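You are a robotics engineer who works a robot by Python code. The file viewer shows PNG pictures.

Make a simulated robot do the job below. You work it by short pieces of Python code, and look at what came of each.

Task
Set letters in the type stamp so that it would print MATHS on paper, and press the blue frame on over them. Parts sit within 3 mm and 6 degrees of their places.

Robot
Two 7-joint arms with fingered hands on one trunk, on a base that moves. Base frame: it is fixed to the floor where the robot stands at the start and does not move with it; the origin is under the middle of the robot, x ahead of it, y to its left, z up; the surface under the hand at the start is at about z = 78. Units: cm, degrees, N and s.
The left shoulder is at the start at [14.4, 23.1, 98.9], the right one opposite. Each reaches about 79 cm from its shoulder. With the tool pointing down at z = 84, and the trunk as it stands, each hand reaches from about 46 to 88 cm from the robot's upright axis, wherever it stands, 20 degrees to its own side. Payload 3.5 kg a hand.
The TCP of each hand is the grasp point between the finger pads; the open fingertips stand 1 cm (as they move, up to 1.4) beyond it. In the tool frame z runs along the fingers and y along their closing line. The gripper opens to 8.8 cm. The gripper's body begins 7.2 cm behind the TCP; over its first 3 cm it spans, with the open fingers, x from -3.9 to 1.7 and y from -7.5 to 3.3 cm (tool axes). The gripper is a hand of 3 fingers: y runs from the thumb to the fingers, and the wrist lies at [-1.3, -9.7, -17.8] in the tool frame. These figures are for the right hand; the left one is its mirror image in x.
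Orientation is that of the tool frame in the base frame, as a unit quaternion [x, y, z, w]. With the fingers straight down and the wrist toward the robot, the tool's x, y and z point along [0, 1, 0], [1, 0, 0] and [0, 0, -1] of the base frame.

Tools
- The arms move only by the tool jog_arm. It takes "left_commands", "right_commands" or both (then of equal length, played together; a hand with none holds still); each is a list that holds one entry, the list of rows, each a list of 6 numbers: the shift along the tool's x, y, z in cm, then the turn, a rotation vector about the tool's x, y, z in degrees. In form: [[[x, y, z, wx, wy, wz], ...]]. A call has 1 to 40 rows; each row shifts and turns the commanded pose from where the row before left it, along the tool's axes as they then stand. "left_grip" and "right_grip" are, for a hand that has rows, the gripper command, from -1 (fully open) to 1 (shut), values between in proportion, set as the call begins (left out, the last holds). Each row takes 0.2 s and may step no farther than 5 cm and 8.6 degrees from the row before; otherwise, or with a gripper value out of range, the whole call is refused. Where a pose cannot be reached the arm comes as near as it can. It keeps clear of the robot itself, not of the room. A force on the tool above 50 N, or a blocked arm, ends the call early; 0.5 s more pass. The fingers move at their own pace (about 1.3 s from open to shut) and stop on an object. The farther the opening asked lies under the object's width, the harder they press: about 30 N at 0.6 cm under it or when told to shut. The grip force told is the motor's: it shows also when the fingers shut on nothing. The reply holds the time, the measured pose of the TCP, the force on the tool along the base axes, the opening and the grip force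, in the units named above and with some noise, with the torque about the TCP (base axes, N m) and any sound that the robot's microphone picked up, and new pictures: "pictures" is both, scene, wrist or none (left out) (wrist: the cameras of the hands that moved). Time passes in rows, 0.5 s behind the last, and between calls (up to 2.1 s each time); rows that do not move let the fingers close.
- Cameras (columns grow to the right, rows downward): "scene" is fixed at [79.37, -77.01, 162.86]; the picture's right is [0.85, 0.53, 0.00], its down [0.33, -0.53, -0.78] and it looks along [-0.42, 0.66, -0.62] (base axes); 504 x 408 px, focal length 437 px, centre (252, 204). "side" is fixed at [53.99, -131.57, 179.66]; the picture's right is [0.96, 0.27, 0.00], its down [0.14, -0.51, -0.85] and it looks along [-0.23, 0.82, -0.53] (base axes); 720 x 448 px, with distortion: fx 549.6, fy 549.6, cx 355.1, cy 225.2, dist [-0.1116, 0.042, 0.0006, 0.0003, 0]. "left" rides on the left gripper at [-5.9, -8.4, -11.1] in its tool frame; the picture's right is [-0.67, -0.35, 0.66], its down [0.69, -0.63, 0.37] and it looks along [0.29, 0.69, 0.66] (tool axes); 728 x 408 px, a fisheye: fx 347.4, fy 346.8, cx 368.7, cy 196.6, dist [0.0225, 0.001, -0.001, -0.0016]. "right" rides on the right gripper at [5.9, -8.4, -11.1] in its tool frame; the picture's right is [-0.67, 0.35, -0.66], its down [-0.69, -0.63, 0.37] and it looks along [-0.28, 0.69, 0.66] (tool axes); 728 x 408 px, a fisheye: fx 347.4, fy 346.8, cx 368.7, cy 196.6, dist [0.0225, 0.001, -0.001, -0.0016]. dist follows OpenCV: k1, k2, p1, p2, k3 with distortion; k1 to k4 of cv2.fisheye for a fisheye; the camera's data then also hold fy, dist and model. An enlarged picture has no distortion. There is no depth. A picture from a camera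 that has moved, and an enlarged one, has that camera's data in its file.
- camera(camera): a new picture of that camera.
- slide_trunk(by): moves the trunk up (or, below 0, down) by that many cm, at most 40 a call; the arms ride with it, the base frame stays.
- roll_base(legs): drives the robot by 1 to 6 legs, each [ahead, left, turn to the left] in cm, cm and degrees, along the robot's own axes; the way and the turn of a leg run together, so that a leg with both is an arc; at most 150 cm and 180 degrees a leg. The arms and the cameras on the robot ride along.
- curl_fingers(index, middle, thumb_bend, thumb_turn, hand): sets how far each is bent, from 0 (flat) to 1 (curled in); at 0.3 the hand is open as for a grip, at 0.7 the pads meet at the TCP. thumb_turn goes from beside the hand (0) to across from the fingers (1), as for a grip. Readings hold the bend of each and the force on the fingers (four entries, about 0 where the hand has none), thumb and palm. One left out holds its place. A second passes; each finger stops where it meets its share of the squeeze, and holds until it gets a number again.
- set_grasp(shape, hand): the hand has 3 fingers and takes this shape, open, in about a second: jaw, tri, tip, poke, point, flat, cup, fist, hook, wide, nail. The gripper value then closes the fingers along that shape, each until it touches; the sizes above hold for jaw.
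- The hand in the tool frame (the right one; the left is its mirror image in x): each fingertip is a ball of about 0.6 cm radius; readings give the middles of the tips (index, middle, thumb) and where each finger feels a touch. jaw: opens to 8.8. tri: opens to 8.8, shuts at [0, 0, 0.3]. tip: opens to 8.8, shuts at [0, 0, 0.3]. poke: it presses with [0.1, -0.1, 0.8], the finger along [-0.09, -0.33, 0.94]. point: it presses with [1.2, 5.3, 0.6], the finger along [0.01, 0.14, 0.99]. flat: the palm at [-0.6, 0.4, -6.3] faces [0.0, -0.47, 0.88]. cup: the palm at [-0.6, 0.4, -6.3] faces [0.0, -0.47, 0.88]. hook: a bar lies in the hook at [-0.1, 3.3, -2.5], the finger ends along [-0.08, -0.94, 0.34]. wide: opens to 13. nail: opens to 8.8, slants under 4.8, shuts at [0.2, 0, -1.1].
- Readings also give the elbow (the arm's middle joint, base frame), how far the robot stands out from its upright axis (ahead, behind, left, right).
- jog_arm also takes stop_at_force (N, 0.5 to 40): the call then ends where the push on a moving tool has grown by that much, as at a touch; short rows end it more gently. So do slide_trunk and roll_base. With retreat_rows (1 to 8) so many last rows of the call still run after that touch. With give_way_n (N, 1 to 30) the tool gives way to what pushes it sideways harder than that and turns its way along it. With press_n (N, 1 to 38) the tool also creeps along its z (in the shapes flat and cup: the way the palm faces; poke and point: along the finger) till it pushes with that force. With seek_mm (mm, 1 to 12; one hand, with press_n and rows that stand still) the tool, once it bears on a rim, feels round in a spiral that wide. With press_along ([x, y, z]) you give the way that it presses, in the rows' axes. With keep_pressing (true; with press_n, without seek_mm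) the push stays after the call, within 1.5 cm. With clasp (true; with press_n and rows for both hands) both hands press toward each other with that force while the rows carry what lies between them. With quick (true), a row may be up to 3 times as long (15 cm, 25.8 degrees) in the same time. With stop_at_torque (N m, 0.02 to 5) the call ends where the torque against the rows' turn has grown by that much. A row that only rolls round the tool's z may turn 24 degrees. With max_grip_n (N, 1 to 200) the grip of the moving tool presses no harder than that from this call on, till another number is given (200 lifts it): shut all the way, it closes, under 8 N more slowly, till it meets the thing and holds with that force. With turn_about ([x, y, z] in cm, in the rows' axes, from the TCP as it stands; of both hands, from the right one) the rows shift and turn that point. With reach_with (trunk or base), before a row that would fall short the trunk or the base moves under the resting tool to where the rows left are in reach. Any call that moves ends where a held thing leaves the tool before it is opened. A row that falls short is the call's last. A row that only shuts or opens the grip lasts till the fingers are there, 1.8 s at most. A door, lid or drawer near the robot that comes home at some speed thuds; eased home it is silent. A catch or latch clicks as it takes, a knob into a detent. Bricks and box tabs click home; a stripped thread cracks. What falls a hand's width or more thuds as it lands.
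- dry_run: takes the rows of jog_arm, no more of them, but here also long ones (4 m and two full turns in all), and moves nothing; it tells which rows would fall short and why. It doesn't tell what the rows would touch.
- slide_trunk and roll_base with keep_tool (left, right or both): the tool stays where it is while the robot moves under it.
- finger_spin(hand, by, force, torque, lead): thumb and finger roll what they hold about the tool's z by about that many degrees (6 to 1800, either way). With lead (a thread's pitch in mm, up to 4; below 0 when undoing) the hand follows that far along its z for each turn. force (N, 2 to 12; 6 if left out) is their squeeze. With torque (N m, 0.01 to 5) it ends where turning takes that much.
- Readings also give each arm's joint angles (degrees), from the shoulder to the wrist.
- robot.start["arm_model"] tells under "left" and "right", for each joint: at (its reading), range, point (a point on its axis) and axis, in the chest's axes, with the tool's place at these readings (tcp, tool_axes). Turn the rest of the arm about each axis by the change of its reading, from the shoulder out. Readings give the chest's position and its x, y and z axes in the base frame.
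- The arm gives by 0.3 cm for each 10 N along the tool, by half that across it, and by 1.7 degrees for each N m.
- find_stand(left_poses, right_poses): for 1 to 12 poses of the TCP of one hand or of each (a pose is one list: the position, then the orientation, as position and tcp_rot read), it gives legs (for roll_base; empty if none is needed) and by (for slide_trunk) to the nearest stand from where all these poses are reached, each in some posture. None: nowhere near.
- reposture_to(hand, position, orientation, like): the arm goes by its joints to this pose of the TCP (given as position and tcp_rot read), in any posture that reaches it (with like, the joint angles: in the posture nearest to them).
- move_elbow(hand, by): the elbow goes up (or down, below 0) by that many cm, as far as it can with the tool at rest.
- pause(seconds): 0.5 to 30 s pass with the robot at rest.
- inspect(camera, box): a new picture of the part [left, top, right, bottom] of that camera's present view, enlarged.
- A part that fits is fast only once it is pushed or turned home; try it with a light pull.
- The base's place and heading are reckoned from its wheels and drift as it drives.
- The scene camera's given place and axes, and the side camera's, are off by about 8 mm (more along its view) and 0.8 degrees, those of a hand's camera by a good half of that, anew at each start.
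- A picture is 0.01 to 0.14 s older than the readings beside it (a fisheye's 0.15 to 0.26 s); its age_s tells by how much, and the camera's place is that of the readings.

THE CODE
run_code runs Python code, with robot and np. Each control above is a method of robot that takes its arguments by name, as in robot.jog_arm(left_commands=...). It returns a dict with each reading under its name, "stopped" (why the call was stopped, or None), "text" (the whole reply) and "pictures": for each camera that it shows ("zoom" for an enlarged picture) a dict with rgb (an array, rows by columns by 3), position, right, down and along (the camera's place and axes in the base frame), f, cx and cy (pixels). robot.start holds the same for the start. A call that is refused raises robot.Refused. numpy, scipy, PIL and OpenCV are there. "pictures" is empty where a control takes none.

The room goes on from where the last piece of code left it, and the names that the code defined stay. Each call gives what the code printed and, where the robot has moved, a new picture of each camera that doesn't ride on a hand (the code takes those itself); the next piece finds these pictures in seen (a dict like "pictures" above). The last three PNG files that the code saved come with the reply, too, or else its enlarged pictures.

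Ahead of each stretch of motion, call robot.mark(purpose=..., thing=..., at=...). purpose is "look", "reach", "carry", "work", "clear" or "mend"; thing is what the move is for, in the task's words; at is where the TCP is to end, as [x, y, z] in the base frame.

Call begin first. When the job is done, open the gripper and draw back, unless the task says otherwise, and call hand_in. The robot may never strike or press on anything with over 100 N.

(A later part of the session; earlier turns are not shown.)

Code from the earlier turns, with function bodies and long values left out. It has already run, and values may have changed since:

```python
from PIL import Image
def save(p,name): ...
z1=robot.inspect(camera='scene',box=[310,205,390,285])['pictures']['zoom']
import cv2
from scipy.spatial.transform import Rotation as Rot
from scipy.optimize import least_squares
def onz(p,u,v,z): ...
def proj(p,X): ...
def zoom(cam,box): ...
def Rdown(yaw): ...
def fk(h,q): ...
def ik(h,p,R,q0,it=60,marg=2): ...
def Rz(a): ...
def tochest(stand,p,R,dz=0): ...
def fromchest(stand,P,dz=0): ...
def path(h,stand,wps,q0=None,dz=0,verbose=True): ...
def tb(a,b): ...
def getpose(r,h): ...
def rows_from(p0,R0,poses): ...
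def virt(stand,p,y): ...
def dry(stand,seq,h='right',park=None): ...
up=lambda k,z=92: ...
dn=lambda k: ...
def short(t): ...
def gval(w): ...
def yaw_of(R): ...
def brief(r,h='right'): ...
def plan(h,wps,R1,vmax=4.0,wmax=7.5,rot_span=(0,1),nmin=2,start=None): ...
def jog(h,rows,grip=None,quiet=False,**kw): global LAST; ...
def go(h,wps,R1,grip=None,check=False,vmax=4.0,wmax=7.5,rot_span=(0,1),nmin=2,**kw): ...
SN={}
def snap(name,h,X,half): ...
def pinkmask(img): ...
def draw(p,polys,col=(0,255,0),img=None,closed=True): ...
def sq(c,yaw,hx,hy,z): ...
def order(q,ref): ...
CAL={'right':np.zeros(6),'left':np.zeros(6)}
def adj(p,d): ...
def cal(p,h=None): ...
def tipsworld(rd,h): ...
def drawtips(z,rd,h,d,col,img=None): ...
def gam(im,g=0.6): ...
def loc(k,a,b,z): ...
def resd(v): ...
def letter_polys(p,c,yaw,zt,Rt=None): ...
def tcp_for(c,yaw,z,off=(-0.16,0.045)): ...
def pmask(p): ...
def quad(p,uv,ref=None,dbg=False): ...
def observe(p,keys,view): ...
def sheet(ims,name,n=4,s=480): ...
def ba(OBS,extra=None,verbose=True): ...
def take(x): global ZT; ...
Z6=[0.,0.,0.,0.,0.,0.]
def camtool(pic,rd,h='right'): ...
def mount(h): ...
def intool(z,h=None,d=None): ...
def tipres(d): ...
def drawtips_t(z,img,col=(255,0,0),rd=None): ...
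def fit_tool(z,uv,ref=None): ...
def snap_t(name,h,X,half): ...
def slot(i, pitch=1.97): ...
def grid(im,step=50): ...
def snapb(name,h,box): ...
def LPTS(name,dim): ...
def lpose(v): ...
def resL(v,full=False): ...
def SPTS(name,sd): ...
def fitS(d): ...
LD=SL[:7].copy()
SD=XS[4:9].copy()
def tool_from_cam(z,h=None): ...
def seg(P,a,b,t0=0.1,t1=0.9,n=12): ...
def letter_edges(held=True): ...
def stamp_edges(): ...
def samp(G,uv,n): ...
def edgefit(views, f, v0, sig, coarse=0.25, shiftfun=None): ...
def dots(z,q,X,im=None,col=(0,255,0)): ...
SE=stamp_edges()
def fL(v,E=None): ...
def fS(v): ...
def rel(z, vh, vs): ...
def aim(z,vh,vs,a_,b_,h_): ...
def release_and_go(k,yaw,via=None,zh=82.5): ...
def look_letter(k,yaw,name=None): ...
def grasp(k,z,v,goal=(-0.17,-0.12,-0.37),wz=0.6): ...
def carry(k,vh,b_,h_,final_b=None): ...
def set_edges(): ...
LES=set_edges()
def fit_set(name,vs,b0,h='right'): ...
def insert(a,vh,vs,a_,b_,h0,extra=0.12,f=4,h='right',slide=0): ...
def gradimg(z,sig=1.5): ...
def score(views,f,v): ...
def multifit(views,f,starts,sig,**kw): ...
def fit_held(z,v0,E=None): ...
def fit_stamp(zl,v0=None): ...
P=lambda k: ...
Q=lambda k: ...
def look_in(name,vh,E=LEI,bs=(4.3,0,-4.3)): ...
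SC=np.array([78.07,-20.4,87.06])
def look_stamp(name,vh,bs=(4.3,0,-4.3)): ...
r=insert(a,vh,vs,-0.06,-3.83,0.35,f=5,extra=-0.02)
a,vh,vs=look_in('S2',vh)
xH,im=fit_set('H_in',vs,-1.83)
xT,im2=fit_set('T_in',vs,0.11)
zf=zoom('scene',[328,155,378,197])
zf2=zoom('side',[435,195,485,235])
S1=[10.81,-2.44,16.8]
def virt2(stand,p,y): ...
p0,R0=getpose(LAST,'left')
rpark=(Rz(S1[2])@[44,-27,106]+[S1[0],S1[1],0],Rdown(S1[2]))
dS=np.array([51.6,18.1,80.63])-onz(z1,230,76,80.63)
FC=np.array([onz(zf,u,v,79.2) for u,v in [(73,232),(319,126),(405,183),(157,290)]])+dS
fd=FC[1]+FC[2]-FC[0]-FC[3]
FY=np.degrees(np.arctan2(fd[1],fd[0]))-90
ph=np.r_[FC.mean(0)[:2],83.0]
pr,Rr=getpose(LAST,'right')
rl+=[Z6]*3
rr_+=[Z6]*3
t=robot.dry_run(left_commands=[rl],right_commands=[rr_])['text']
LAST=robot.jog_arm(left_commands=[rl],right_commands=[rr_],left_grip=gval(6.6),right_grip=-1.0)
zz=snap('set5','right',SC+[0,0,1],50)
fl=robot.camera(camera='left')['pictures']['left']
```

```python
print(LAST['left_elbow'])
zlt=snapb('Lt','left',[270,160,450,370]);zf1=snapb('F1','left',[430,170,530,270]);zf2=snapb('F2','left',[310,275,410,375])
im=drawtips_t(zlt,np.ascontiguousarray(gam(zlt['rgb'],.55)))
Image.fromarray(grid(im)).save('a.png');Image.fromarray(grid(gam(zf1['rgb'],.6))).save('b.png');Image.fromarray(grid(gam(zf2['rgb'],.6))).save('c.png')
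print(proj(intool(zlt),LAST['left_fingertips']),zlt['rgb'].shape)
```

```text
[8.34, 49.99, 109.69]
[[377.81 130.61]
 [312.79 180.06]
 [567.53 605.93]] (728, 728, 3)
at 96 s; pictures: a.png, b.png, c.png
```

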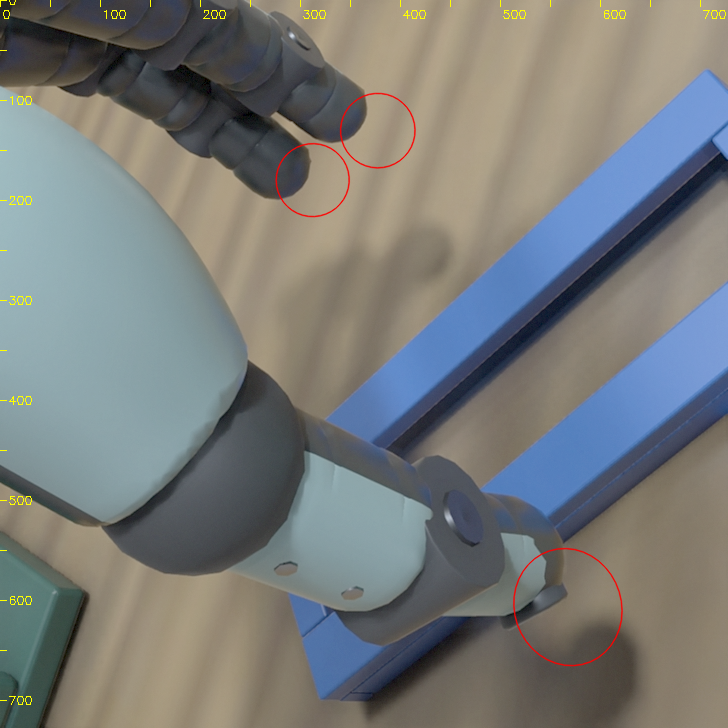

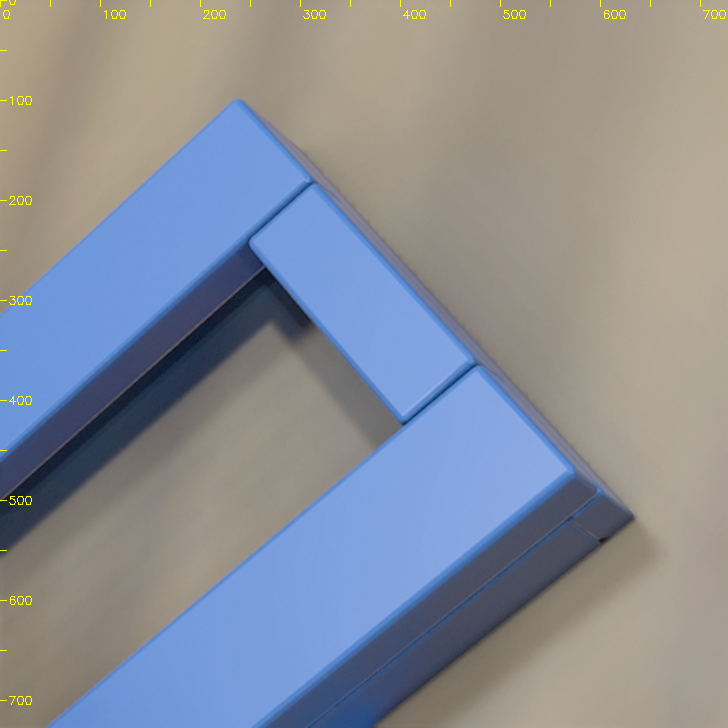

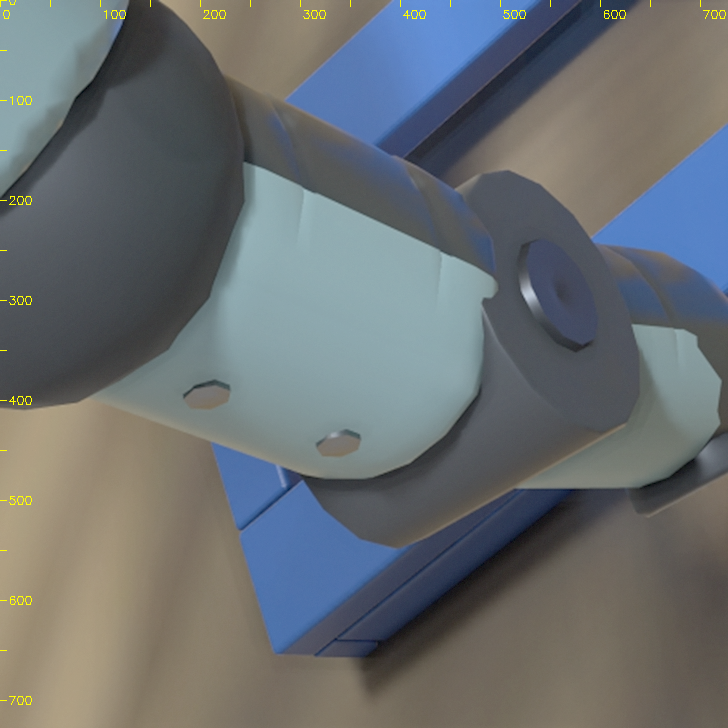

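```python
# frame local frame (as the tool): X along its length, Y across, Z down from its top
def FPTS(k,fd):
    L,W,H,hp,Lw,Ww,ts=fd
    sx=1 if k[1]=='p' else -1; sy=1 if k[2]=='f' else -1
    return {'o':[sx*L,sy*W,0],'b':[sx*L,sy*W,H],'m':[sx*L,sy*W,hp],'w':[sx*Lw,sy*Ww,0],'s':[sx*L,sy*Ww,0],'k':[sx*(L-ts),sy*W,H],'j':[sx*(L-ts),sy*W,hp],'v':[sx*Lw,sy*Ww,hp]}[k[0]]
CF={'F1':dict(omf=(238,98),omn=(574,471),bmn=(635,516),mmn=(599,490),wmf=(247,241),wmn=(403,424),smf=(314,182),smn=(477,364),kmn=(601,541),jmn=(571,518)),
    'F2':dict(opn=(274,652),bpn=(364,657),mpn=(314,656),spn=(239,531),wpn=(288,487),jpn=(336,639),kpn=(378,642))}
TL=[(zlt,LAST,[(332,107),(276,164),(505,553)])]
pL,RL=tool_from_cam(zf1);print(pL,getpose(LAST,'left')[0])
def resF(v):
    fd=v[:7];d=v[7:13];c=v[13:16];R=Rdown(v[16]);out=[d[:3]/.45,d[3:]/.35,[(fd[0]-5.77)/.06,(c[2]-fd[2]-78.05)/.2]]
    for zz,rd,uv in TL:
        q=intool(zz,'left',d);T=np.array(rd['left_fingertips']);dep=(T-q['position'])@q['along']
        out.append((((proj(q,T)-np.array(uv))*dep[:,None]/q['f'])/np.array([.1,.1,.17])[:,None]).ravel())
    for n in CF:
        q=adj(SN[n],d);out.append((proj(q,np.array([FPTS(k,fd) for k in CF[n]])@R.T+c)-np.array(list(CF[n].values()))).ravel()/2.5)
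    return np.concatenate(out)
s=least_squares(resF,np.r_[5.77,2.07,1.2,.5,5,1,.35,np.zeros(6),44,41.7,79.2,-24]);sd=np.sqrt(np.diag(np.linalg.inv(s.jac.T@s.jac)))
print('dims',s.x[:7].round(3).tolist());print('cal',s.x[7:13],sd[7:13]);print('pose',s.x[13:],sd[13:]);print(s.fun)
FD=s.x[:7].copy();CAL['left']=s.x[7:13].copy();FP=s.x[13:].copy()
print('in tool',RL.T@(FP[:3]-pL))
```

```text
[43.86 41.62 83.1 ] [43.86 41.76 83.21]
dims [5.762, 2.082, 1.089, 0.485, 5.092, 1.01, 0.262]
cal [ 0.68  0.37 -0.35  0.13  0.01 -0.04] [0.11 0.11 0.25 0.31 0.3  0.31]
pose [ 44.06  42.26  79.11 -24.45] [0.18 0.07 0.16 0.37]
[ 1.5   0.82 -0.77  0.37  0.03 -0.13 -0.13 -0.16  0.79  0.56 -0.36 -0.77 -0.08  0.72 -0.11 -0.01  0.5   0.25 -1.15  0.18  0.89  0.84  0.16  0.09 -0.27  0.2
 -0.15  0.01 -0.23 -0.72  0.47 -0.29 -0.14 -0.54  0.19  0.73 -0.95 -0.38  0.04 -0.46 -0.28  0.11  0.18  0.85 -0.67 -0.16  1.45 -0.73]
in tool [ 0.67 -0.08  3.99]
at 96 s; pictures: none, as the robot has not moved
```

```python
R1=Rdown(FP[3]);p1=np.r_[FP[:2],FP[2]-0.10]-R1@np.array([0.0,-0.12,0])
robot.mark(purpose='reach',thing='blue frame',at=[float(c) for c in p1])
rows=plan('left',[p1+[0,0,1.5],p1],R1,vmax=1.0,start=(pL,RL))+[Z6]*2;print(np.sum(rows,0))
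r=jog('left',rows,stop_at_force=4);print(r.get('left_mean force'),r.get('left_touch'))
P=lambda k:FPTS(k,FD)
E=[]
for a_,b_,t0,t1,n in [('omf','omn',.05,.95,14),('omf','opf',.02,.4,14),('omn','opn',.02,.42,16),('omn','opn',.75,.98,8),('bmn','bpn',.02,.42,16),('bmn','bpn',.75,.98,8),('wmn','wpn',.02,.4,14),('wmf','wpf',.02,.4,12),('wmf','wmn',.1,.9,8),('opn','spn',.1,.9,6),('opn','bpn',.15,.85,5),('bmn','bmf',.05,.6,8),('wpn','spn',.1,.9,3),('wmn','smn',.1,.9,4),('wmf','smf',.1,.9,4)]:
    E+=seg(P,a_,b_,t0,t1,n)
FE=(np.array([e[0] for e in E]),np.array([e[1] for e in E]))
def fF(v): t,R=lpose(v);return FE[0]@R.T+t,FE[1]@R.T
def look_frame(name,v0,spread=1.5):
    full=dict(robot.camera(camera='left')['pictures']['left'],hand='left');q=intool(full);t,R=lpose(np.array(v0,float));zl=[]
    for i,xx in enumerate((-4.6,-1.2,4.2)):
        u,v=proj(q,t+R@[xx,-.5,.3])[0];hw=62 if i==0 else 55
        zl.append(snapb(name+'f%d'%i,'left',[u-hw,v-hw,u+hw,v+hw]))
    qs=[intool(z) for z in zl];rng=np.random.default_rng(1)
    starts=[np.array(v0,float)]+[np.array(v0)+np.r_[rng.normal(0,.1,3),rng.normal(0,spread,3)] for _ in range(16)]
    R_=multifit(qs,fF,starts,[.15,.15,.15,4,4,4],coarse=.3);s,n,e,v=R_[0]
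    print('frame',v,n,round(e,3),[round(float(t[0]),1) for t in R_[:6]],'2nd',R_[1][3])
    return zl,v,[dots(z,q,fF(v)[0]) for z,q in zip(zl,qs)]
zl,vf,ims=look_frame('Fg',[0,-.12,-.1,0,0,0]);sheet(ims,'a.png',3,620)
```

```text
[0.67 0.04 4.09 0.02 0.11 0.26]
t 98.5 stop None | left p [44.09 42.5  79.05] yaw -24.50 zaxis [-0.001, -0.003, -1.0] F [-0.6, 0.4, -0.6] T [0.01, 0.02, 0.01] w 6.68 g 0.1
   tips [[-0.54, 3.76, 0.41], [0.86, 3.9, 0.27], [0.06, -4.04, 0.27]] ff [0.1, 0.0, 0.1, 0.1, 0.0, 0.0] q [77.2, 120.1, -72.9, 131.1, 121.1, -33.4, -11.3]
[0.07, 0.22, 0.18] None
frame [-0.02 -0.16 -0.05 -0.42 -0.14  0.01] 149 0.003 [42.2, 42.2, 42.2, 42.2, 42.2, 42.2] 2nd [-0.02 -0.15 -0.04 -0.44 -0.1  -0.  ]
at 100 s; pictures: scene, side, a.png
```

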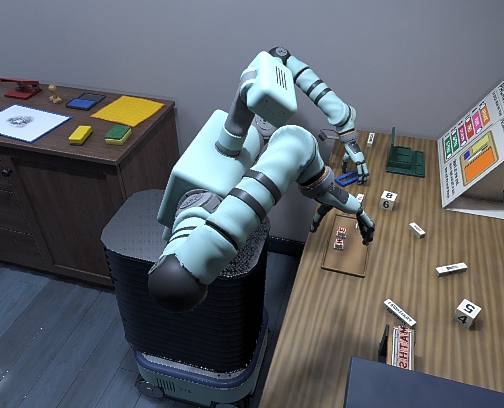

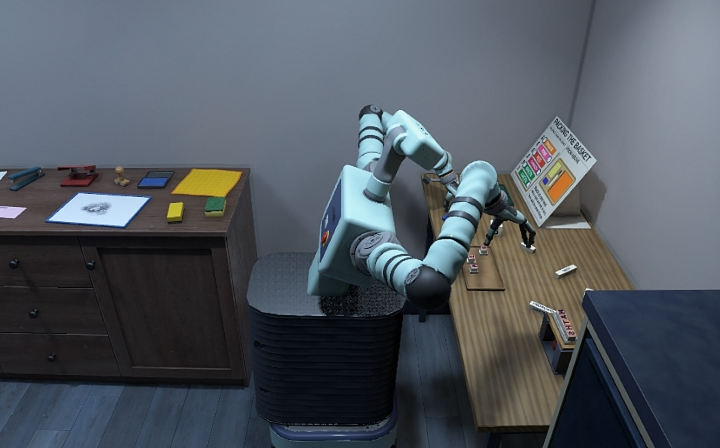

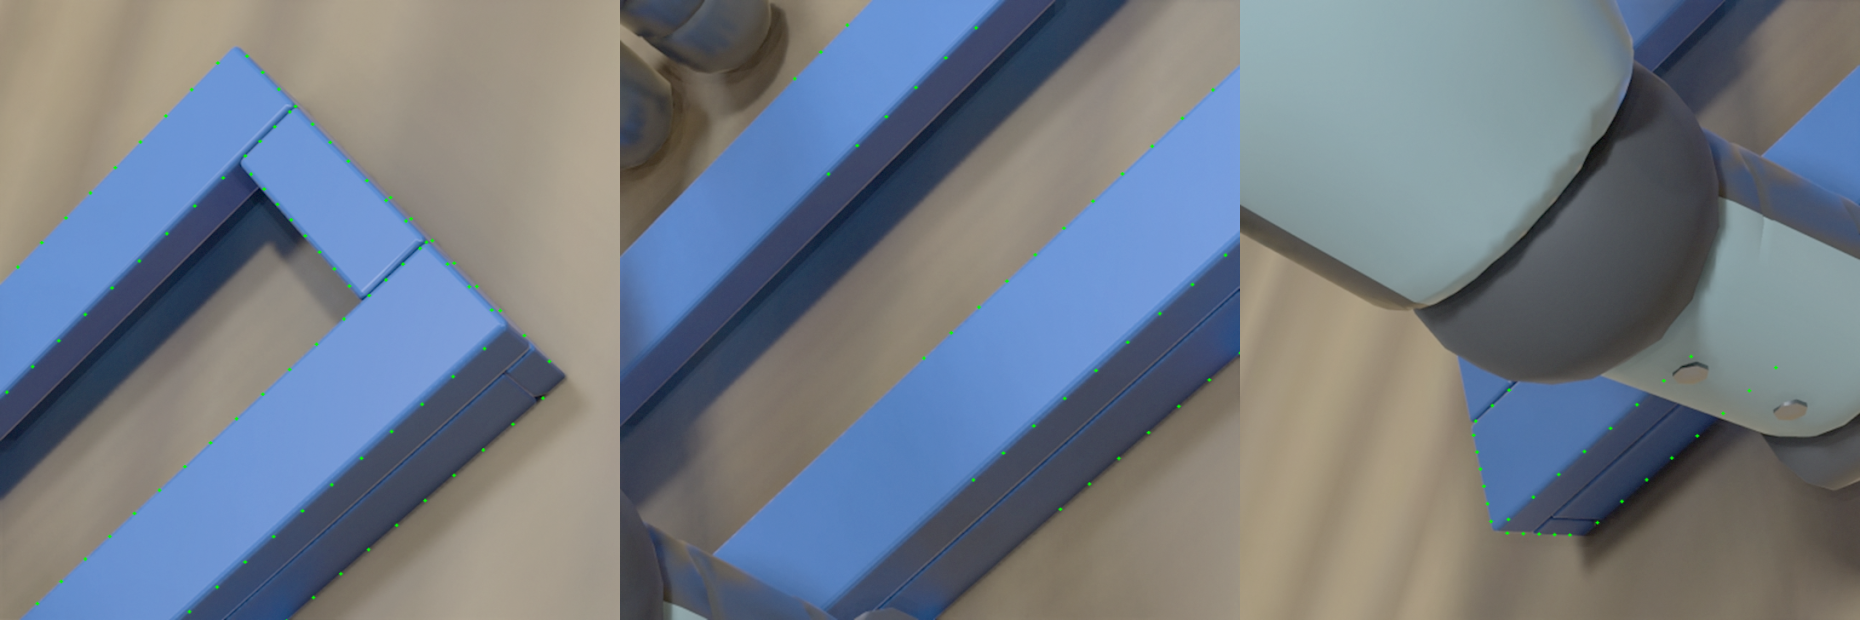

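```python
r=jog('left',[Z6],grip=1.0,max_grip_n=15);print(r.get('left_touch'),r.get('left_mean force'))
zl,vf,ims=look_frame('Fc',vf);sheet(ims,'a.png',3,620)
p0,R0=getpose(LAST,'left')
for st in [[14,-16,-3],[16,-22,0],[14,-16,-8],[18,-27,8]]:
    mid=(Rz(S1[2])@[50,18,95]+[S1[0],S1[1],0],Rdown(S1[2]+0))
    sq_=[(p0+[0,0,5],R0),mid,virt2(st,[77,-17,93],15.6),virt2(st,[78.1,-20.4,91],15.6),virt2(st,[78.1,-20.4,87],15.6),virt2(st,[80.1,-22.4,87],18)]
    t=robot.dry_run(left_commands=[rows_from(p0,R0,sq_)])['text'];print(st,short(t))
print(LAST['right_elbow'],LAST['stands out'])
```

```text
t 103.4 stop None | left p [44.09 42.51 79.07] yaw -24.50 zaxis [-0.001, -0.003, -1.0] F [0.2, 0.2, 0.2] T [0.0, -0.03, -0.01] w 3.71 g 15.6
   tips [[-0.45, 2.21, 0.24], [0.91, 2.19, 0.29], [-0.01, -2.82, 0.18]] ff [4.8, 3.0, 0.1, 0.1, 8.0, 0.1] q [77.2, 120.1, -72.8, 131.2, 121.1, -33.4, -11.2]
[[-0.51, 1.92, 0.27], [0.83, 1.76, 0.32], [-0.02, -2.38, 0.21]] [0.05, -0.09, 0.1]
frame [-0.06 -0.32 -0.11  0.38 -0.49 -0.54] 155 0.006 [44.7, 44.7, 44.6, 44.6, 44.6, 44.6] 2nd [-0.06 -0.33 -0.11  0.42 -0.53 -0.56]
[14, -16, -3] every row is in reach
[16, -22, 0] every row is in reach
[14, -16, -8] every row is in reach
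[18, -27, 8] every row is in reach
[45.05, -44.69, 111.05] [50.3, 26.3, 59.2, 57.0]
at 107 s; pictures: scene, side, a.png
```

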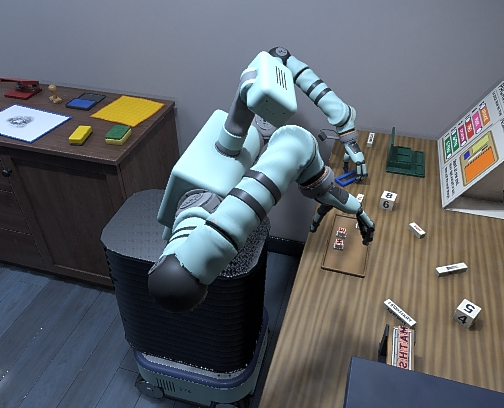

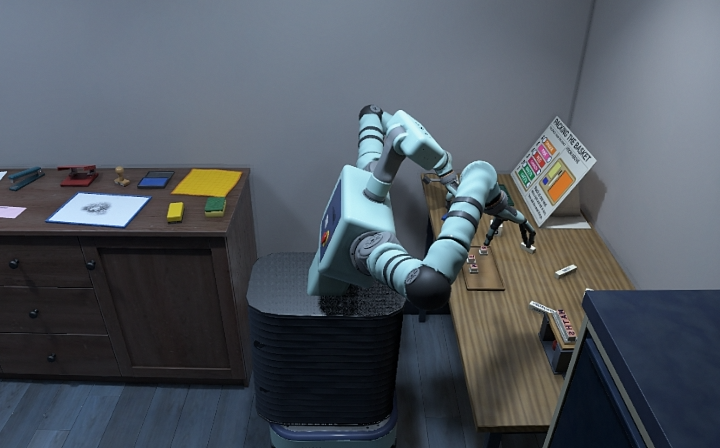

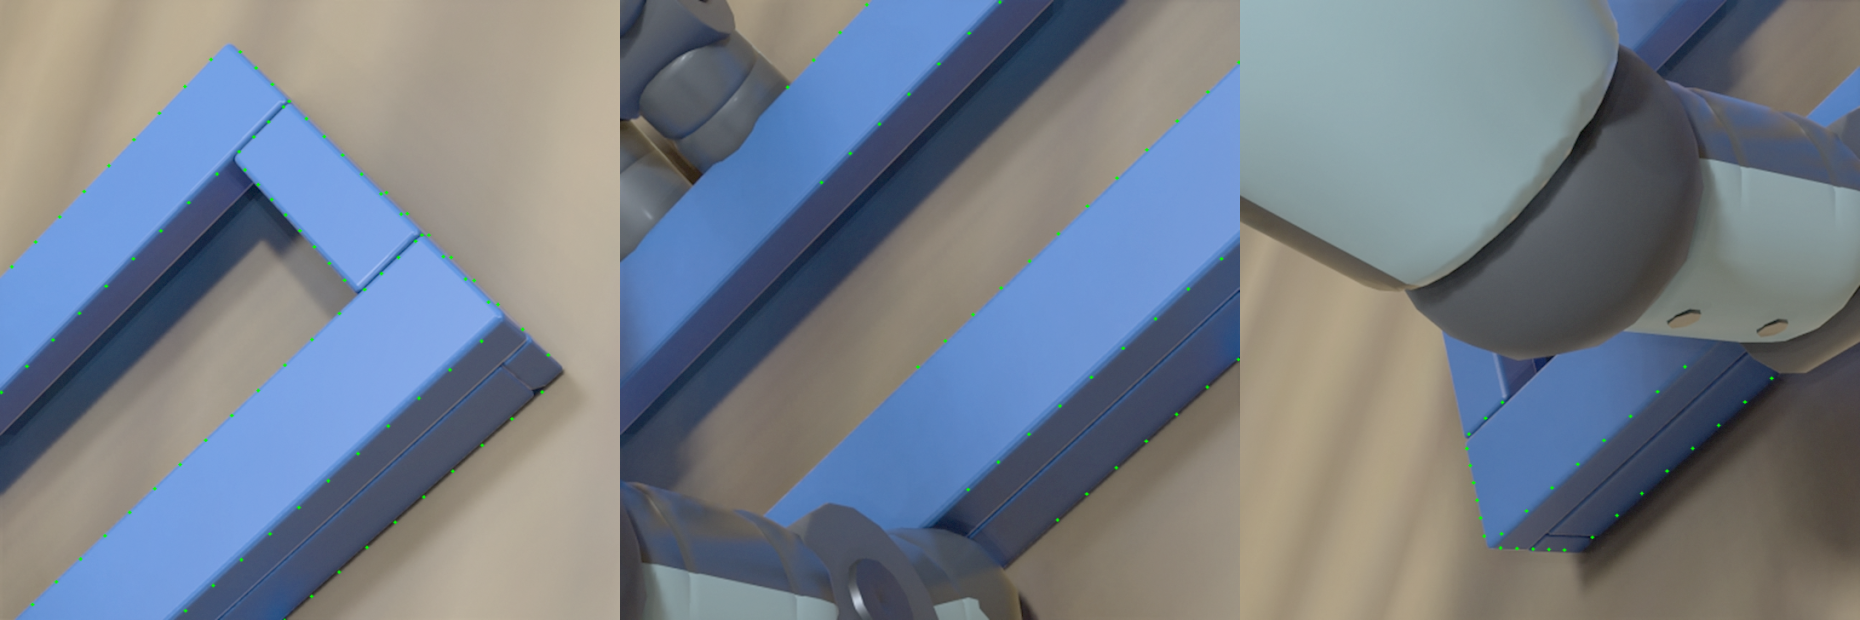

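```python
st=[14.5,-17,-3]
robot.mark(purpose='carry',thing='blue frame',at=[78.3,-20.3,87.5])
p0,R0=getpose(LAST,'left')
pm,Rm=virt2(st,[73,-12,95],14)
print(pm,yaw_of(Rm))
rows=plan('left',[p0+[0,0,4],p0+[3,-2,11],pm],Rm,vmax=3.5,rot_span=(.12,1))
t=robot.dry_run(left_commands=[rows])['text'];print(t);assert t.startswith('every')
r=jog('left',rows)
if r['stopped'] is None and r['left_grip_width']>3:
    LAST=robot.roll_base(legs=[[1.9,-14.9,-19.8]]);brief(LAST,'left');print(LAST['robot x, y, heading'],LAST['left_elbow'],LAST['right_position'])
    save(robot.camera(camera='left')['pictures']['left'],'b.png')
```

```text
[64.16 22.08 95.  ] 33.8
every row is in reach
left fingertips at the last pose, as now bent (base frame): [[66.4, 22.7, 94.6], [65.6, 23.9, 94.6], [62.0, 20.5, 94.7]]
t 111.0 stop None | left p [64.39 21.77 95.13] yaw 33.95 zaxis [0.001, 0.011, -1.0] F [0.2, 0.4, -0.1] T [0.05, 0.01, 0.0] w 3.44 g 15.4
   tips [[-0.45, 2.21, 0.24], [0.96, 2.18, 0.32], [-0.04, -2.69, 0.24]] ff [8.7, 6.6, 0.0, 0.0, 15.2, 0.0] q [124.9, 53.9, -73.4, 105.1, 116.1, -122.0, 134.8]
t 113.0 stop None | left p [ 72.97 -12.26  95.13] yaw 13.97 zaxis [0.0, 0.01, -1.0] F [0.1, 0.3, -0.4] T [0.01, -0.01, 0.02] w 3.43 g 15.0
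   tips [[-0.45, 2.21, 0.24], [0.96, 2.18, 0.32], [-0.04, -2.69, 0.24]] ff [8.6, 6.6, 0.0, 0.0, 15.2, 0.0] q [125.0, 53.8, -73.4, 104.9, 116.3, -122.0, 134.7]
[14.09, -16.93, -3.0] [56.62, 14.7, 109.64] [56.79, -46.34, 106.17]
at 113 s; pictures: scene, side, b.png
```

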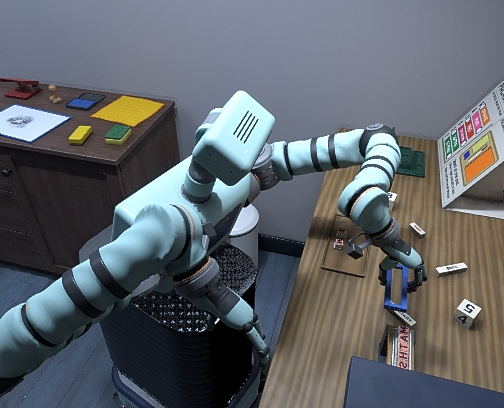

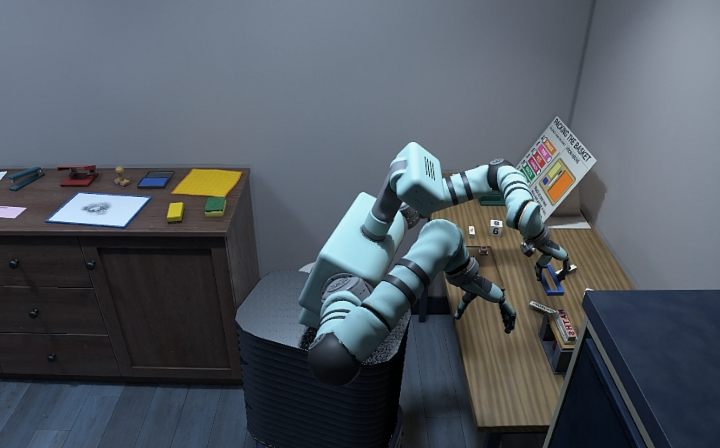

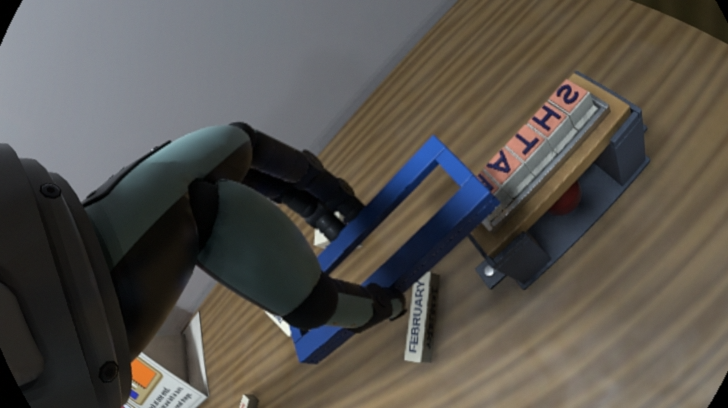

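```python
def edges_from(P,lst):
    E=[]
    for a_,b_,t0,t1,n in lst:E+=seg(P,a_,b_,t0,t1,n)
    return np.array([e[0] for e in E]),np.array([e[1] for e in E])
SE_R=SE
zz=SN['set5'];q=cal(zz)
SE=edges_from(lambda k:SPTS(k,SD),[('oln','orn',.03,.97,40),('bln','brn',.03,.97,40),('gln','grn',.03,.97,30),('oln','olf',.03,.97,16),('bln','blf',.03,.97,12),('eln','elf',.03,.97,12),('orn','orf',.03,.5,10),('oln','bln',.1,.9,4),('orn','brn',.1,.9,4)])
vs5=fit_stamp([zz]);im=dots(zz,q,fS(vs5)[0])
LET={}
for k,b0 in zip('MATHS',[4.01,2.08,.14,-1.8,-3.8]):
    def f(x):
        R=Rdown(vs5[3]+x[2]);t=vs5[:3]+Rz(vs5[3])@[x[0],x[1],LD[5]-SD[3]+x[3]];return LES[0]@R.T+t,LES[1]@R.T
    R_=multifit([q],f,[[0.04,b0+db,0,0] for db in (-.1,-.05,0,.05,.1)],[.2,.2,3,.005],coarse=0);x=R_[0][3];LET[k]=x;print(k,x,R_[0][:3]);dots(zz,q,f(x)[0],im,(255,255,0))
Image.fromarray(im).save('a.png')
zS=snapb('St_L','left',[470,70,630,230]);Image.fromarray(grid(gam(zS['rgb'],.7))).save('b.png')
zl,vf,ims=look_frame('Fh',vf,2.5);sheet(ims+[cv2.resize(robot.camera(camera='right')['pictures']['right']['rgb'],(728,728))],'c.png',4,480)
```

```text
stamp [ 77.62 -20.4   87.43  15.71] 162 0.005 [45.2, 44.0, 44.0, 40.9, 40.7, 40.5]
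M [0.03 4.   0.11 0.  ] (np.float64(17.840630353820636), 68, 0.00473301866621534)
A [ 0.08  2.06 -0.3   0.  ] (np.float64(18.297579616650452), 66, 0.0041631066600533615)
T [0.06 0.12 0.53 0.  ] (np.float64(19.051860585299494), 68, 0.0026295720466467686)
H [ 0.03 -1.82  0.4   0.  ] (np.float64(19.159163826389772), 68, 0.0032792539464907757)
S [ 0.05 -3.83  0.    0.  ] (np.float64(19.084527209804936), 68, 0.00423533505401413)
frame [-0.01 -0.33 -0.06  0.04 -0.8   0.44] 155 0.006 [43.4, 43.4, 43.4, 43.4, 43.3, 43.3] 2nd [-0.01 -0.33 -0.06  0.06 -0.81  0.46]
at 119 s; pictures: a.png, b.png, c.png
```

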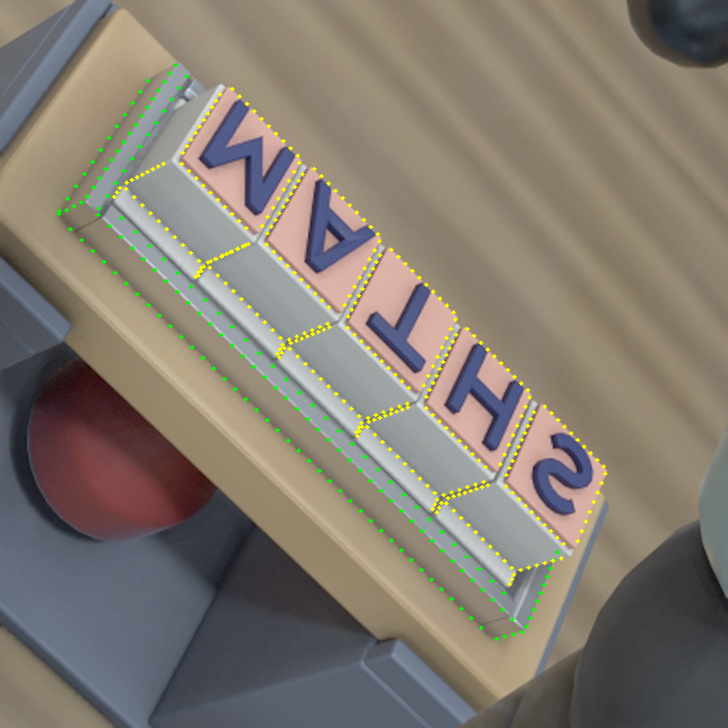

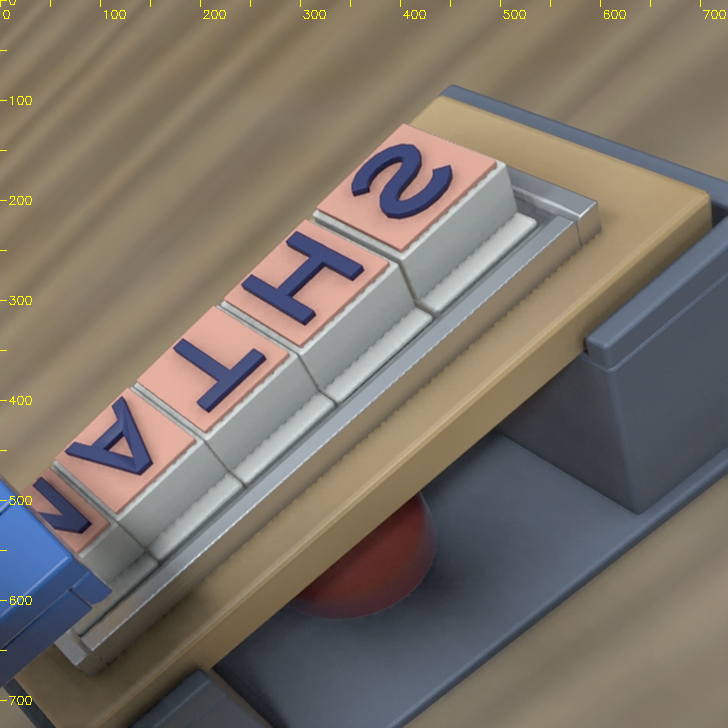

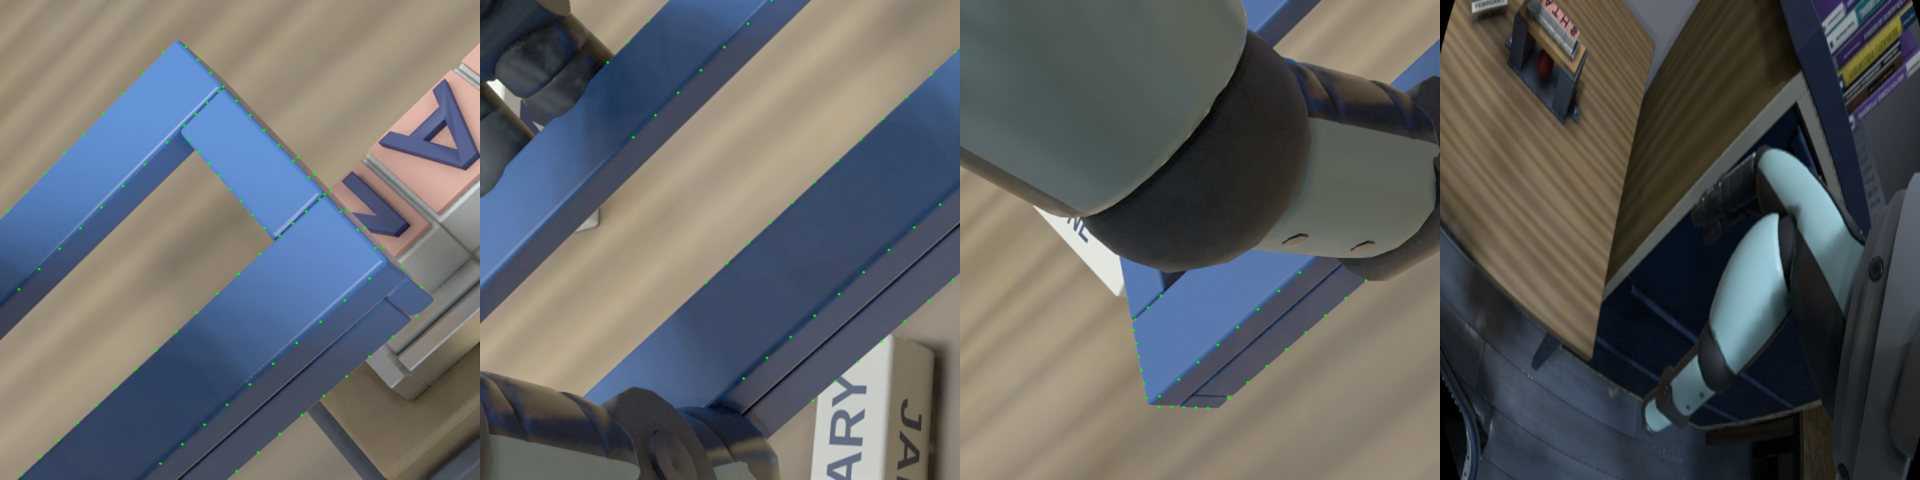

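```python
KS=1.009
def full_stamp_edges(kind):
    X,D=edges_from(lambda k:SPTS(k,SD),[('oln','orn',.03,.97,40),('bln','brn',.03,.97,40),('orn','orf',.03,.4,6),('brn','brf',.03,.3,0),('orn','brn',.1,.9,5),('oln','bln',.1,.9,4),('srn','urn',.1,.9,4),('sln','uln',.1,.9,4)]+([('gln','grn',.03,.97,25)] if kind=='far' else []))
    X=[X];D=[D];Rm=Rdown(0)
    for k,x in LET.items():
        P=lambda n:LPTS(n,LD);Q=lambda n:np.array(LPTS(n,LD))+[0,0,LD[3]*.6]
        E=seg(P,'plf','prf',.05,.95,8)+seg(Q,'pln','prn',.05,.95,8)+seg(P,'pln','plf',.1,.9,6)+seg(Q,'prn','prf',.1,.9,6)
        if kind=='far':E+=seg(P,'jln','jrn',.05,.95,6)+seg(P,'trn','jrn',.15,.9,5)
        R=Rdown(x[2]);t=np.array([x[0],x[1],LD[5]-SD[3]])
        X.append(np.array([e[0] for e in E])@R.T+t);D.append(np.array([e[1] for e in E])@R.T)
    return np.vstack(X)*KS,np.vstack(D)
SE=full_stamp_edges('far')
q=cal(zS)
c0=np.array([onz(q,580,221,87.0),onz(q,78,636,87.0)]);print(c0)
d=c0[1]-c0[0];y0=np.degrees(np.arctan2(d[1],d[0]))-90;cen=c0.mean(0)+Rz(y0)@[1.72,0,0];print(cen,y0)
SC=cen.copy();SY=y0
vs=fit_stamp([zS]);Image.fromarray(dots(zS,q,fS(vs)[0])).save('a.png')
def relF(z,vf,vs):
    p,R=tool_from_cam(z);t,Rl=lpose(vf);c=p+R@(t+Rl@[0,0,FD[3]])
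    return Rz(vs[3]).T@(c-vs[:3]),np.degrees(Rot.from_matrix(Rdown(vs[3]).T@R@Rl).as_rotvec())
def aimF(vf,vs,a_,b_,h_):  # h_: underside of the frame's plate over the wall top
    t,Rl=lpose(vf);R1=Rdown(vs[3])@Rl.T
    return vs[:3]+Rz(vs[3])@[a_,b_,h_]-R1@(t+Rl@[0,0,FD[3]]),R1
print(relF(zS,vf,vs),aimF(vf,vs,.04,0,1.9)[0])
```

```text
[[ 77.64 -25.89  87.  ]
 [ 75.44 -16.11  87.  ]]
[ 78.22 -20.62  87.  ] 12.683374746935883
stamp [ 78.18 -20.65  86.86  13.89] 214 0.01 [71.6, 69.7, 69.6, 69.4, 68.5, 58.9]
(array([-3.24,  9.48,  7.7 ]), array([-0.12, -0.46,  0.38])) [ 78.53 -20.55  89.18]
at 119 s; pictures: a.png
```

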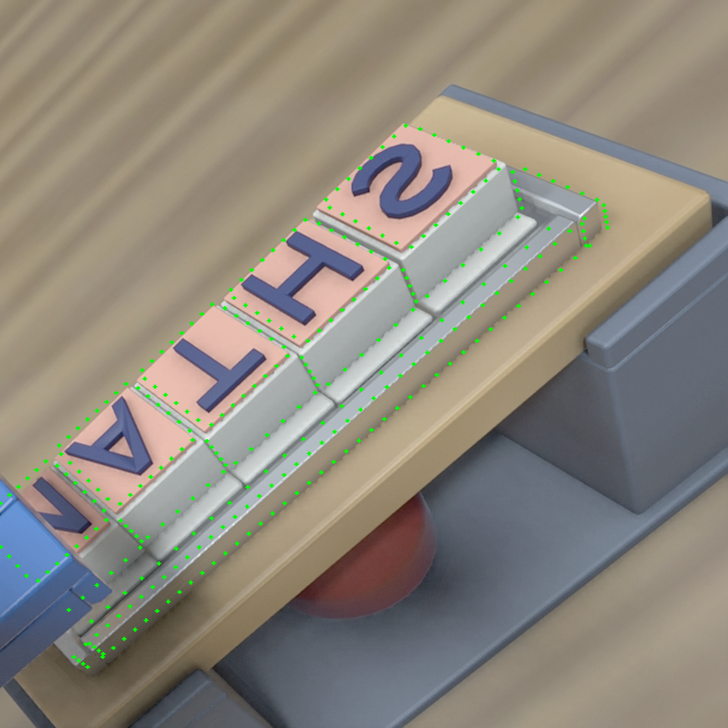

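```python
def SP3(k):
    if k[0] in 'MATHS':
        x=LET[k[0]];return (Rdown(x[2])@np.array(LPTS(k[1:],LD))+[x[0],x[1],LD[5]-SD[3]])*KS
    return np.array(SPTS(k,SD))*KS
CK=dict(orn=(597,202),srn=(579,220),urn=(580,247),sln=(78,636),Sprf=(405,124),Sprn=(496,162),Spln=(402,247),Splf=(318,209),Hprf=(307,220),Hprn=(390,262),Hpln=(302,344),Hplf=(225,298),Tprf=(215,305),Tprn=(289,354),Tpln=(207,430),Tplf=(138,382),Aprf=(128,388),Aprn=(195,438),Apln=(118,512),Aplf=(57,458),Sfrn=(537,217),Sjrn=(516,210))
def R6(v): return Rz(v[3])@Rot.from_rotvec(np.radians([v[4],v[5],0])).as_matrix()
for sg in (0.3,5):
    s=least_squares(lambda v:np.r_[(proj(q,np.array([SP3(k) for k in CK])@R6(v).T+v[:3])-np.array(list(CK.values()))).ravel()/1.5,v[4:]/sg],np.r_[vs,0,0]);print(s.x,s.fun)
def fS6(v): R=R6(v);return SE[0]@R.T+v[:3],SE[1]@R.T
v6,n,e=edgefit([q],fS6,s.x,[.3,.3,.3,1,1,1],coarse=0);print(v6,n,e)
Image.fromarray(dots(zS,q,fS6(v6)[0])).save('a.png')
```

```text
[ 78.18 -20.61  86.8   14.51  -0.43  -0.17] [ 0.63  0.26 -1.68  0.78  1.43  0.58  8.49  6.75 -0.34 -0.21  0.73  0.21 -0.31  1.75 -0.21 -1.8  -0.96 -0.81 -0.75  0.17 -1.42  0.26 -0.4  -0.8  -0.91 -0.58
 -0.53 -1.46 -1.44 -0.59 -0.47 -2.79  0.47 -2.34 -0.5  -0.58 -2.11 -1.93 -0.87 -3.03  0.11  3.22  1.43  2.21 -1.42 -0.56]
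[ 78.23 -20.62  86.76  14.13  -1.04  -0.95] [ 0.58  0.15 -1.81  0.72  1.21  0.06  8.71  6.06 -0.04 -0.87  0.88  0.54 -0.4   2.29 -0.12 -2.14 -0.89 -1.11 -0.86  0.73 -1.58  0.88 -0.4  -0.94 -0.91 -0.72
 -0.69 -0.86 -1.52 -0.04 -0.42 -2.87  0.53 -2.44 -0.57 -0.06 -1.99 -1.58 -0.65 -3.18  0.04  2.87  1.42  1.69 -0.21 -0.19]
[ 78.08 -20.61  86.89  15.37   0.24   0.02] 291 0.007891786134932386
at 119 s; pictures: a.png
```

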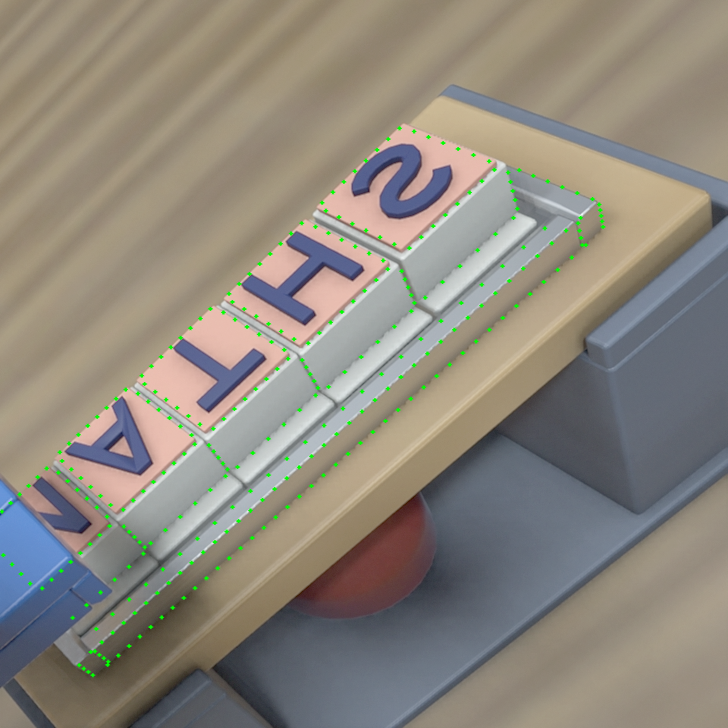

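```python
vs=v6[:4].copy();SC=vs[:3].copy();SY=vs[3]
p1,R1=aimF(vf,vs,0.04,0.03,2.1);p0,R0=tool_from_cam(zS);print(p0,p1)
robot.mark(purpose='carry',thing='blue frame',at=[float(p1[0]),float(p1[1]),float(p1[2]-2.1)])
rows=plan('left',[p0+(p1-p0)*[.7,.7,.35],p1+[0,0,1.7],p1],R1,vmax=2.0,rot_span=(0,.7),start=(p0,R0))+[Z6]*3
t=robot.dry_run(left_commands=[rows])['text'];print(t);assert t.startswith('every')
r=jog('left',rows);print(r.get('left_mean force'))
zl,vf,ims=look_frame('F3',vf,1.0)
Image.fromarray(np.hstack([dots(z,cal(z),fS(vs)[0],im,(255,255,0)) for z,im in zip(zl,ims)])).save('a.png')
save(robot.camera(camera='left')['pictures']['left'],'b.png');save(zoom('scene',[372,315,432,375]),'c.png')
```

```text
[ 73.07 -12.13  94.99] [ 78.42 -20.47  89.42]
every row is in reach
left fingertips at the last pose, as now bent (base frame): [[80.5, -20.1, 89.2], [80.1, -18.9, 89.4], [75.6, -21.1, 89.2]]
t 121.6 stop None | left p [ 78.56 -20.49  89.61] yaw 15.69 zaxis [-0.004, 0.015, -1.0] F [-0.4, 0.0, -0.1] T [0.01, 0.01, -0.01] w 3.43 g 15.5
   tips [[-0.39, 2.22, 0.27], [1.03, 2.17, 0.22], [0.01, -2.86, 0.21]] ff [7.8, 7.4, 0.0, 0.0, 15.1, 0.0] q [121.0, 34.1, -75.8, 81.8, 104.1, -116.4, 129.1]
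[0.36, -0.15, -0.59]
frame [-0.01 -0.28  0.09  0.14  0.46 -0.73] 130 0.009 [36.3, 36.2, 36.2, 36.2, 36.1, 36.1] 2nd [-0.01 -0.28  0.09  0.12  0.45 -0.73]
at 125 s; pictures: scene, side, b.png, c.png
```

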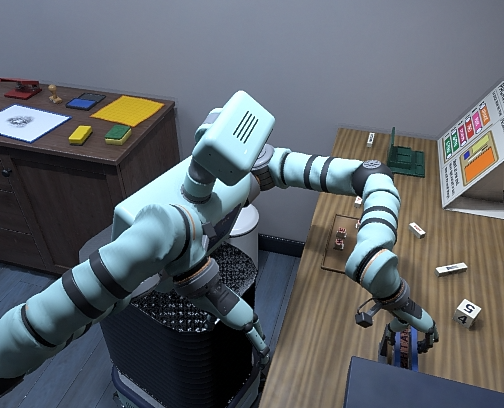

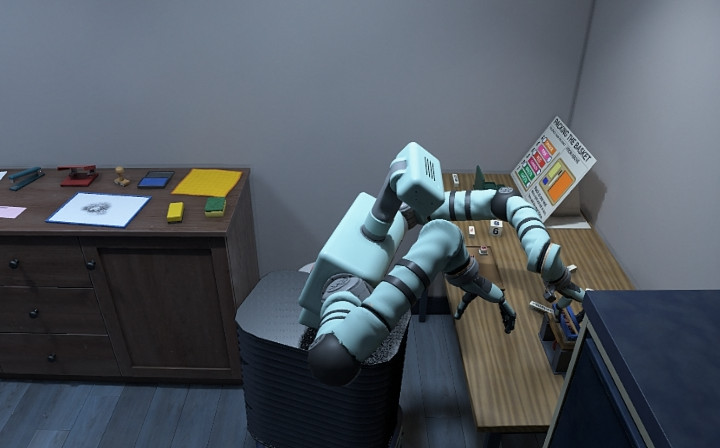

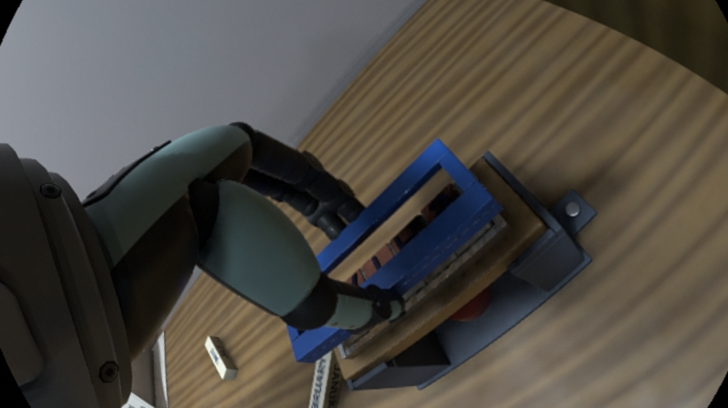

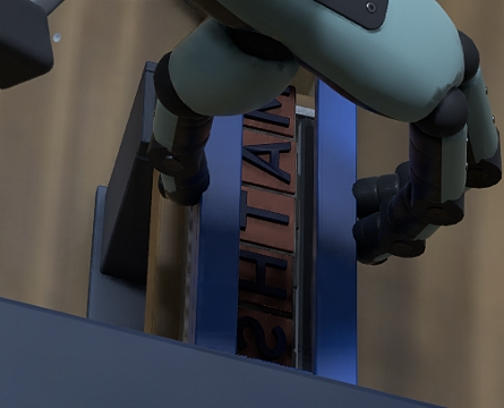

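```python
def near_edges():
    X,D=edges_from(lambda k:SPTS(k,SD),[('orn','oln',.02,.5,24),('orn','oln',.85,.98,8),('brn','bln',.02,.55,26),('brn','bln',.8,.98,10),('orn','brn',.1,.9,6),('oln','bln',.1,.9,6),('srn','urn',.1,.9,4),('sln','uln',.1,.9,4),('orn','orf',.02,.12,3)])
    X=[X];D=[D]
    for k in 'ATHS':
        x=LET[k];P=lambda n:LPTS(n,LD)
        E=seg(P,'plf','prf',.05,.95,8)+seg(P,'plf','pln',.05,.35,3)+seg(P,'prf','prn',.05,.35,3)
        R=Rdown(x[2]);t=np.array([x[0],x[1],LD[5]-SD[3]])
        X.append(np.array([e[0] for e in E])@R.T+t);D.append(np.array([e[1] for e in E])@R.T)
    return np.vstack(X)*KS,np.vstack(D)
SE=near_edges()
zl=[snapb('F3a','left',[420,130,530,240]),snapb('F3b','left',[370,195,480,305]),snapb('F3c','left',[280,275,390,385])]
def both(zl,vf,vs):
    qs=[intool(z) for z in zl];rng=np.random.default_rng(1)
    starts=[np.array(vf,float)]+[np.array(vf)+np.r_[rng.normal(0,.08,3),rng.normal(0,1,3)] for _ in range(12)]
    R_=multifit(qs,fF,starts,[.15,.15,.15,4,4,4],coarse=.2);s,n,e,vf=R_[0];print('frame',vf,n,round(e,3),[round(float(t[0]),1) for t in R_[:6]])
    vs=fit_stamp(zl,vs)
    print('rel',*relF(zl[0],vf,vs),'tool',tool_from_cam(zl[0])[0])
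    for z,q,n in zip(zl,qs,'abc'):
        im=dots(z,q,fF(vf)[0],np.ascontiguousarray(gam(z['rgb'],.5)));Image.fromarray(dots(z,cal(z),fS(vs)[0],im,(255,255,0))).save(n+'.png')
    return vf,vs
vf,vs=both(zl,[-0.01,-0.33,-0.06,0.04,-0.8,0.44],vs)
```

```text
frame [-0.07 -0.34 -0.09  0.38  1.05 -0.74] 143 0.011 [40.3, 40.2, 40.2, 40.2, 40.2, 40.2]
stamp [ 78.07 -20.75  86.83  15.41] 133 0.007 [36.7, 36.7, 36.5, 36.5, 30.3, 29.8]
rel [ 0.19 -0.13  2.25] [ 0.37  1.86 -0.99] tool [ 78.6  -20.67  89.48]
at 128 s; pictures: a.png, b.png, c.png
```

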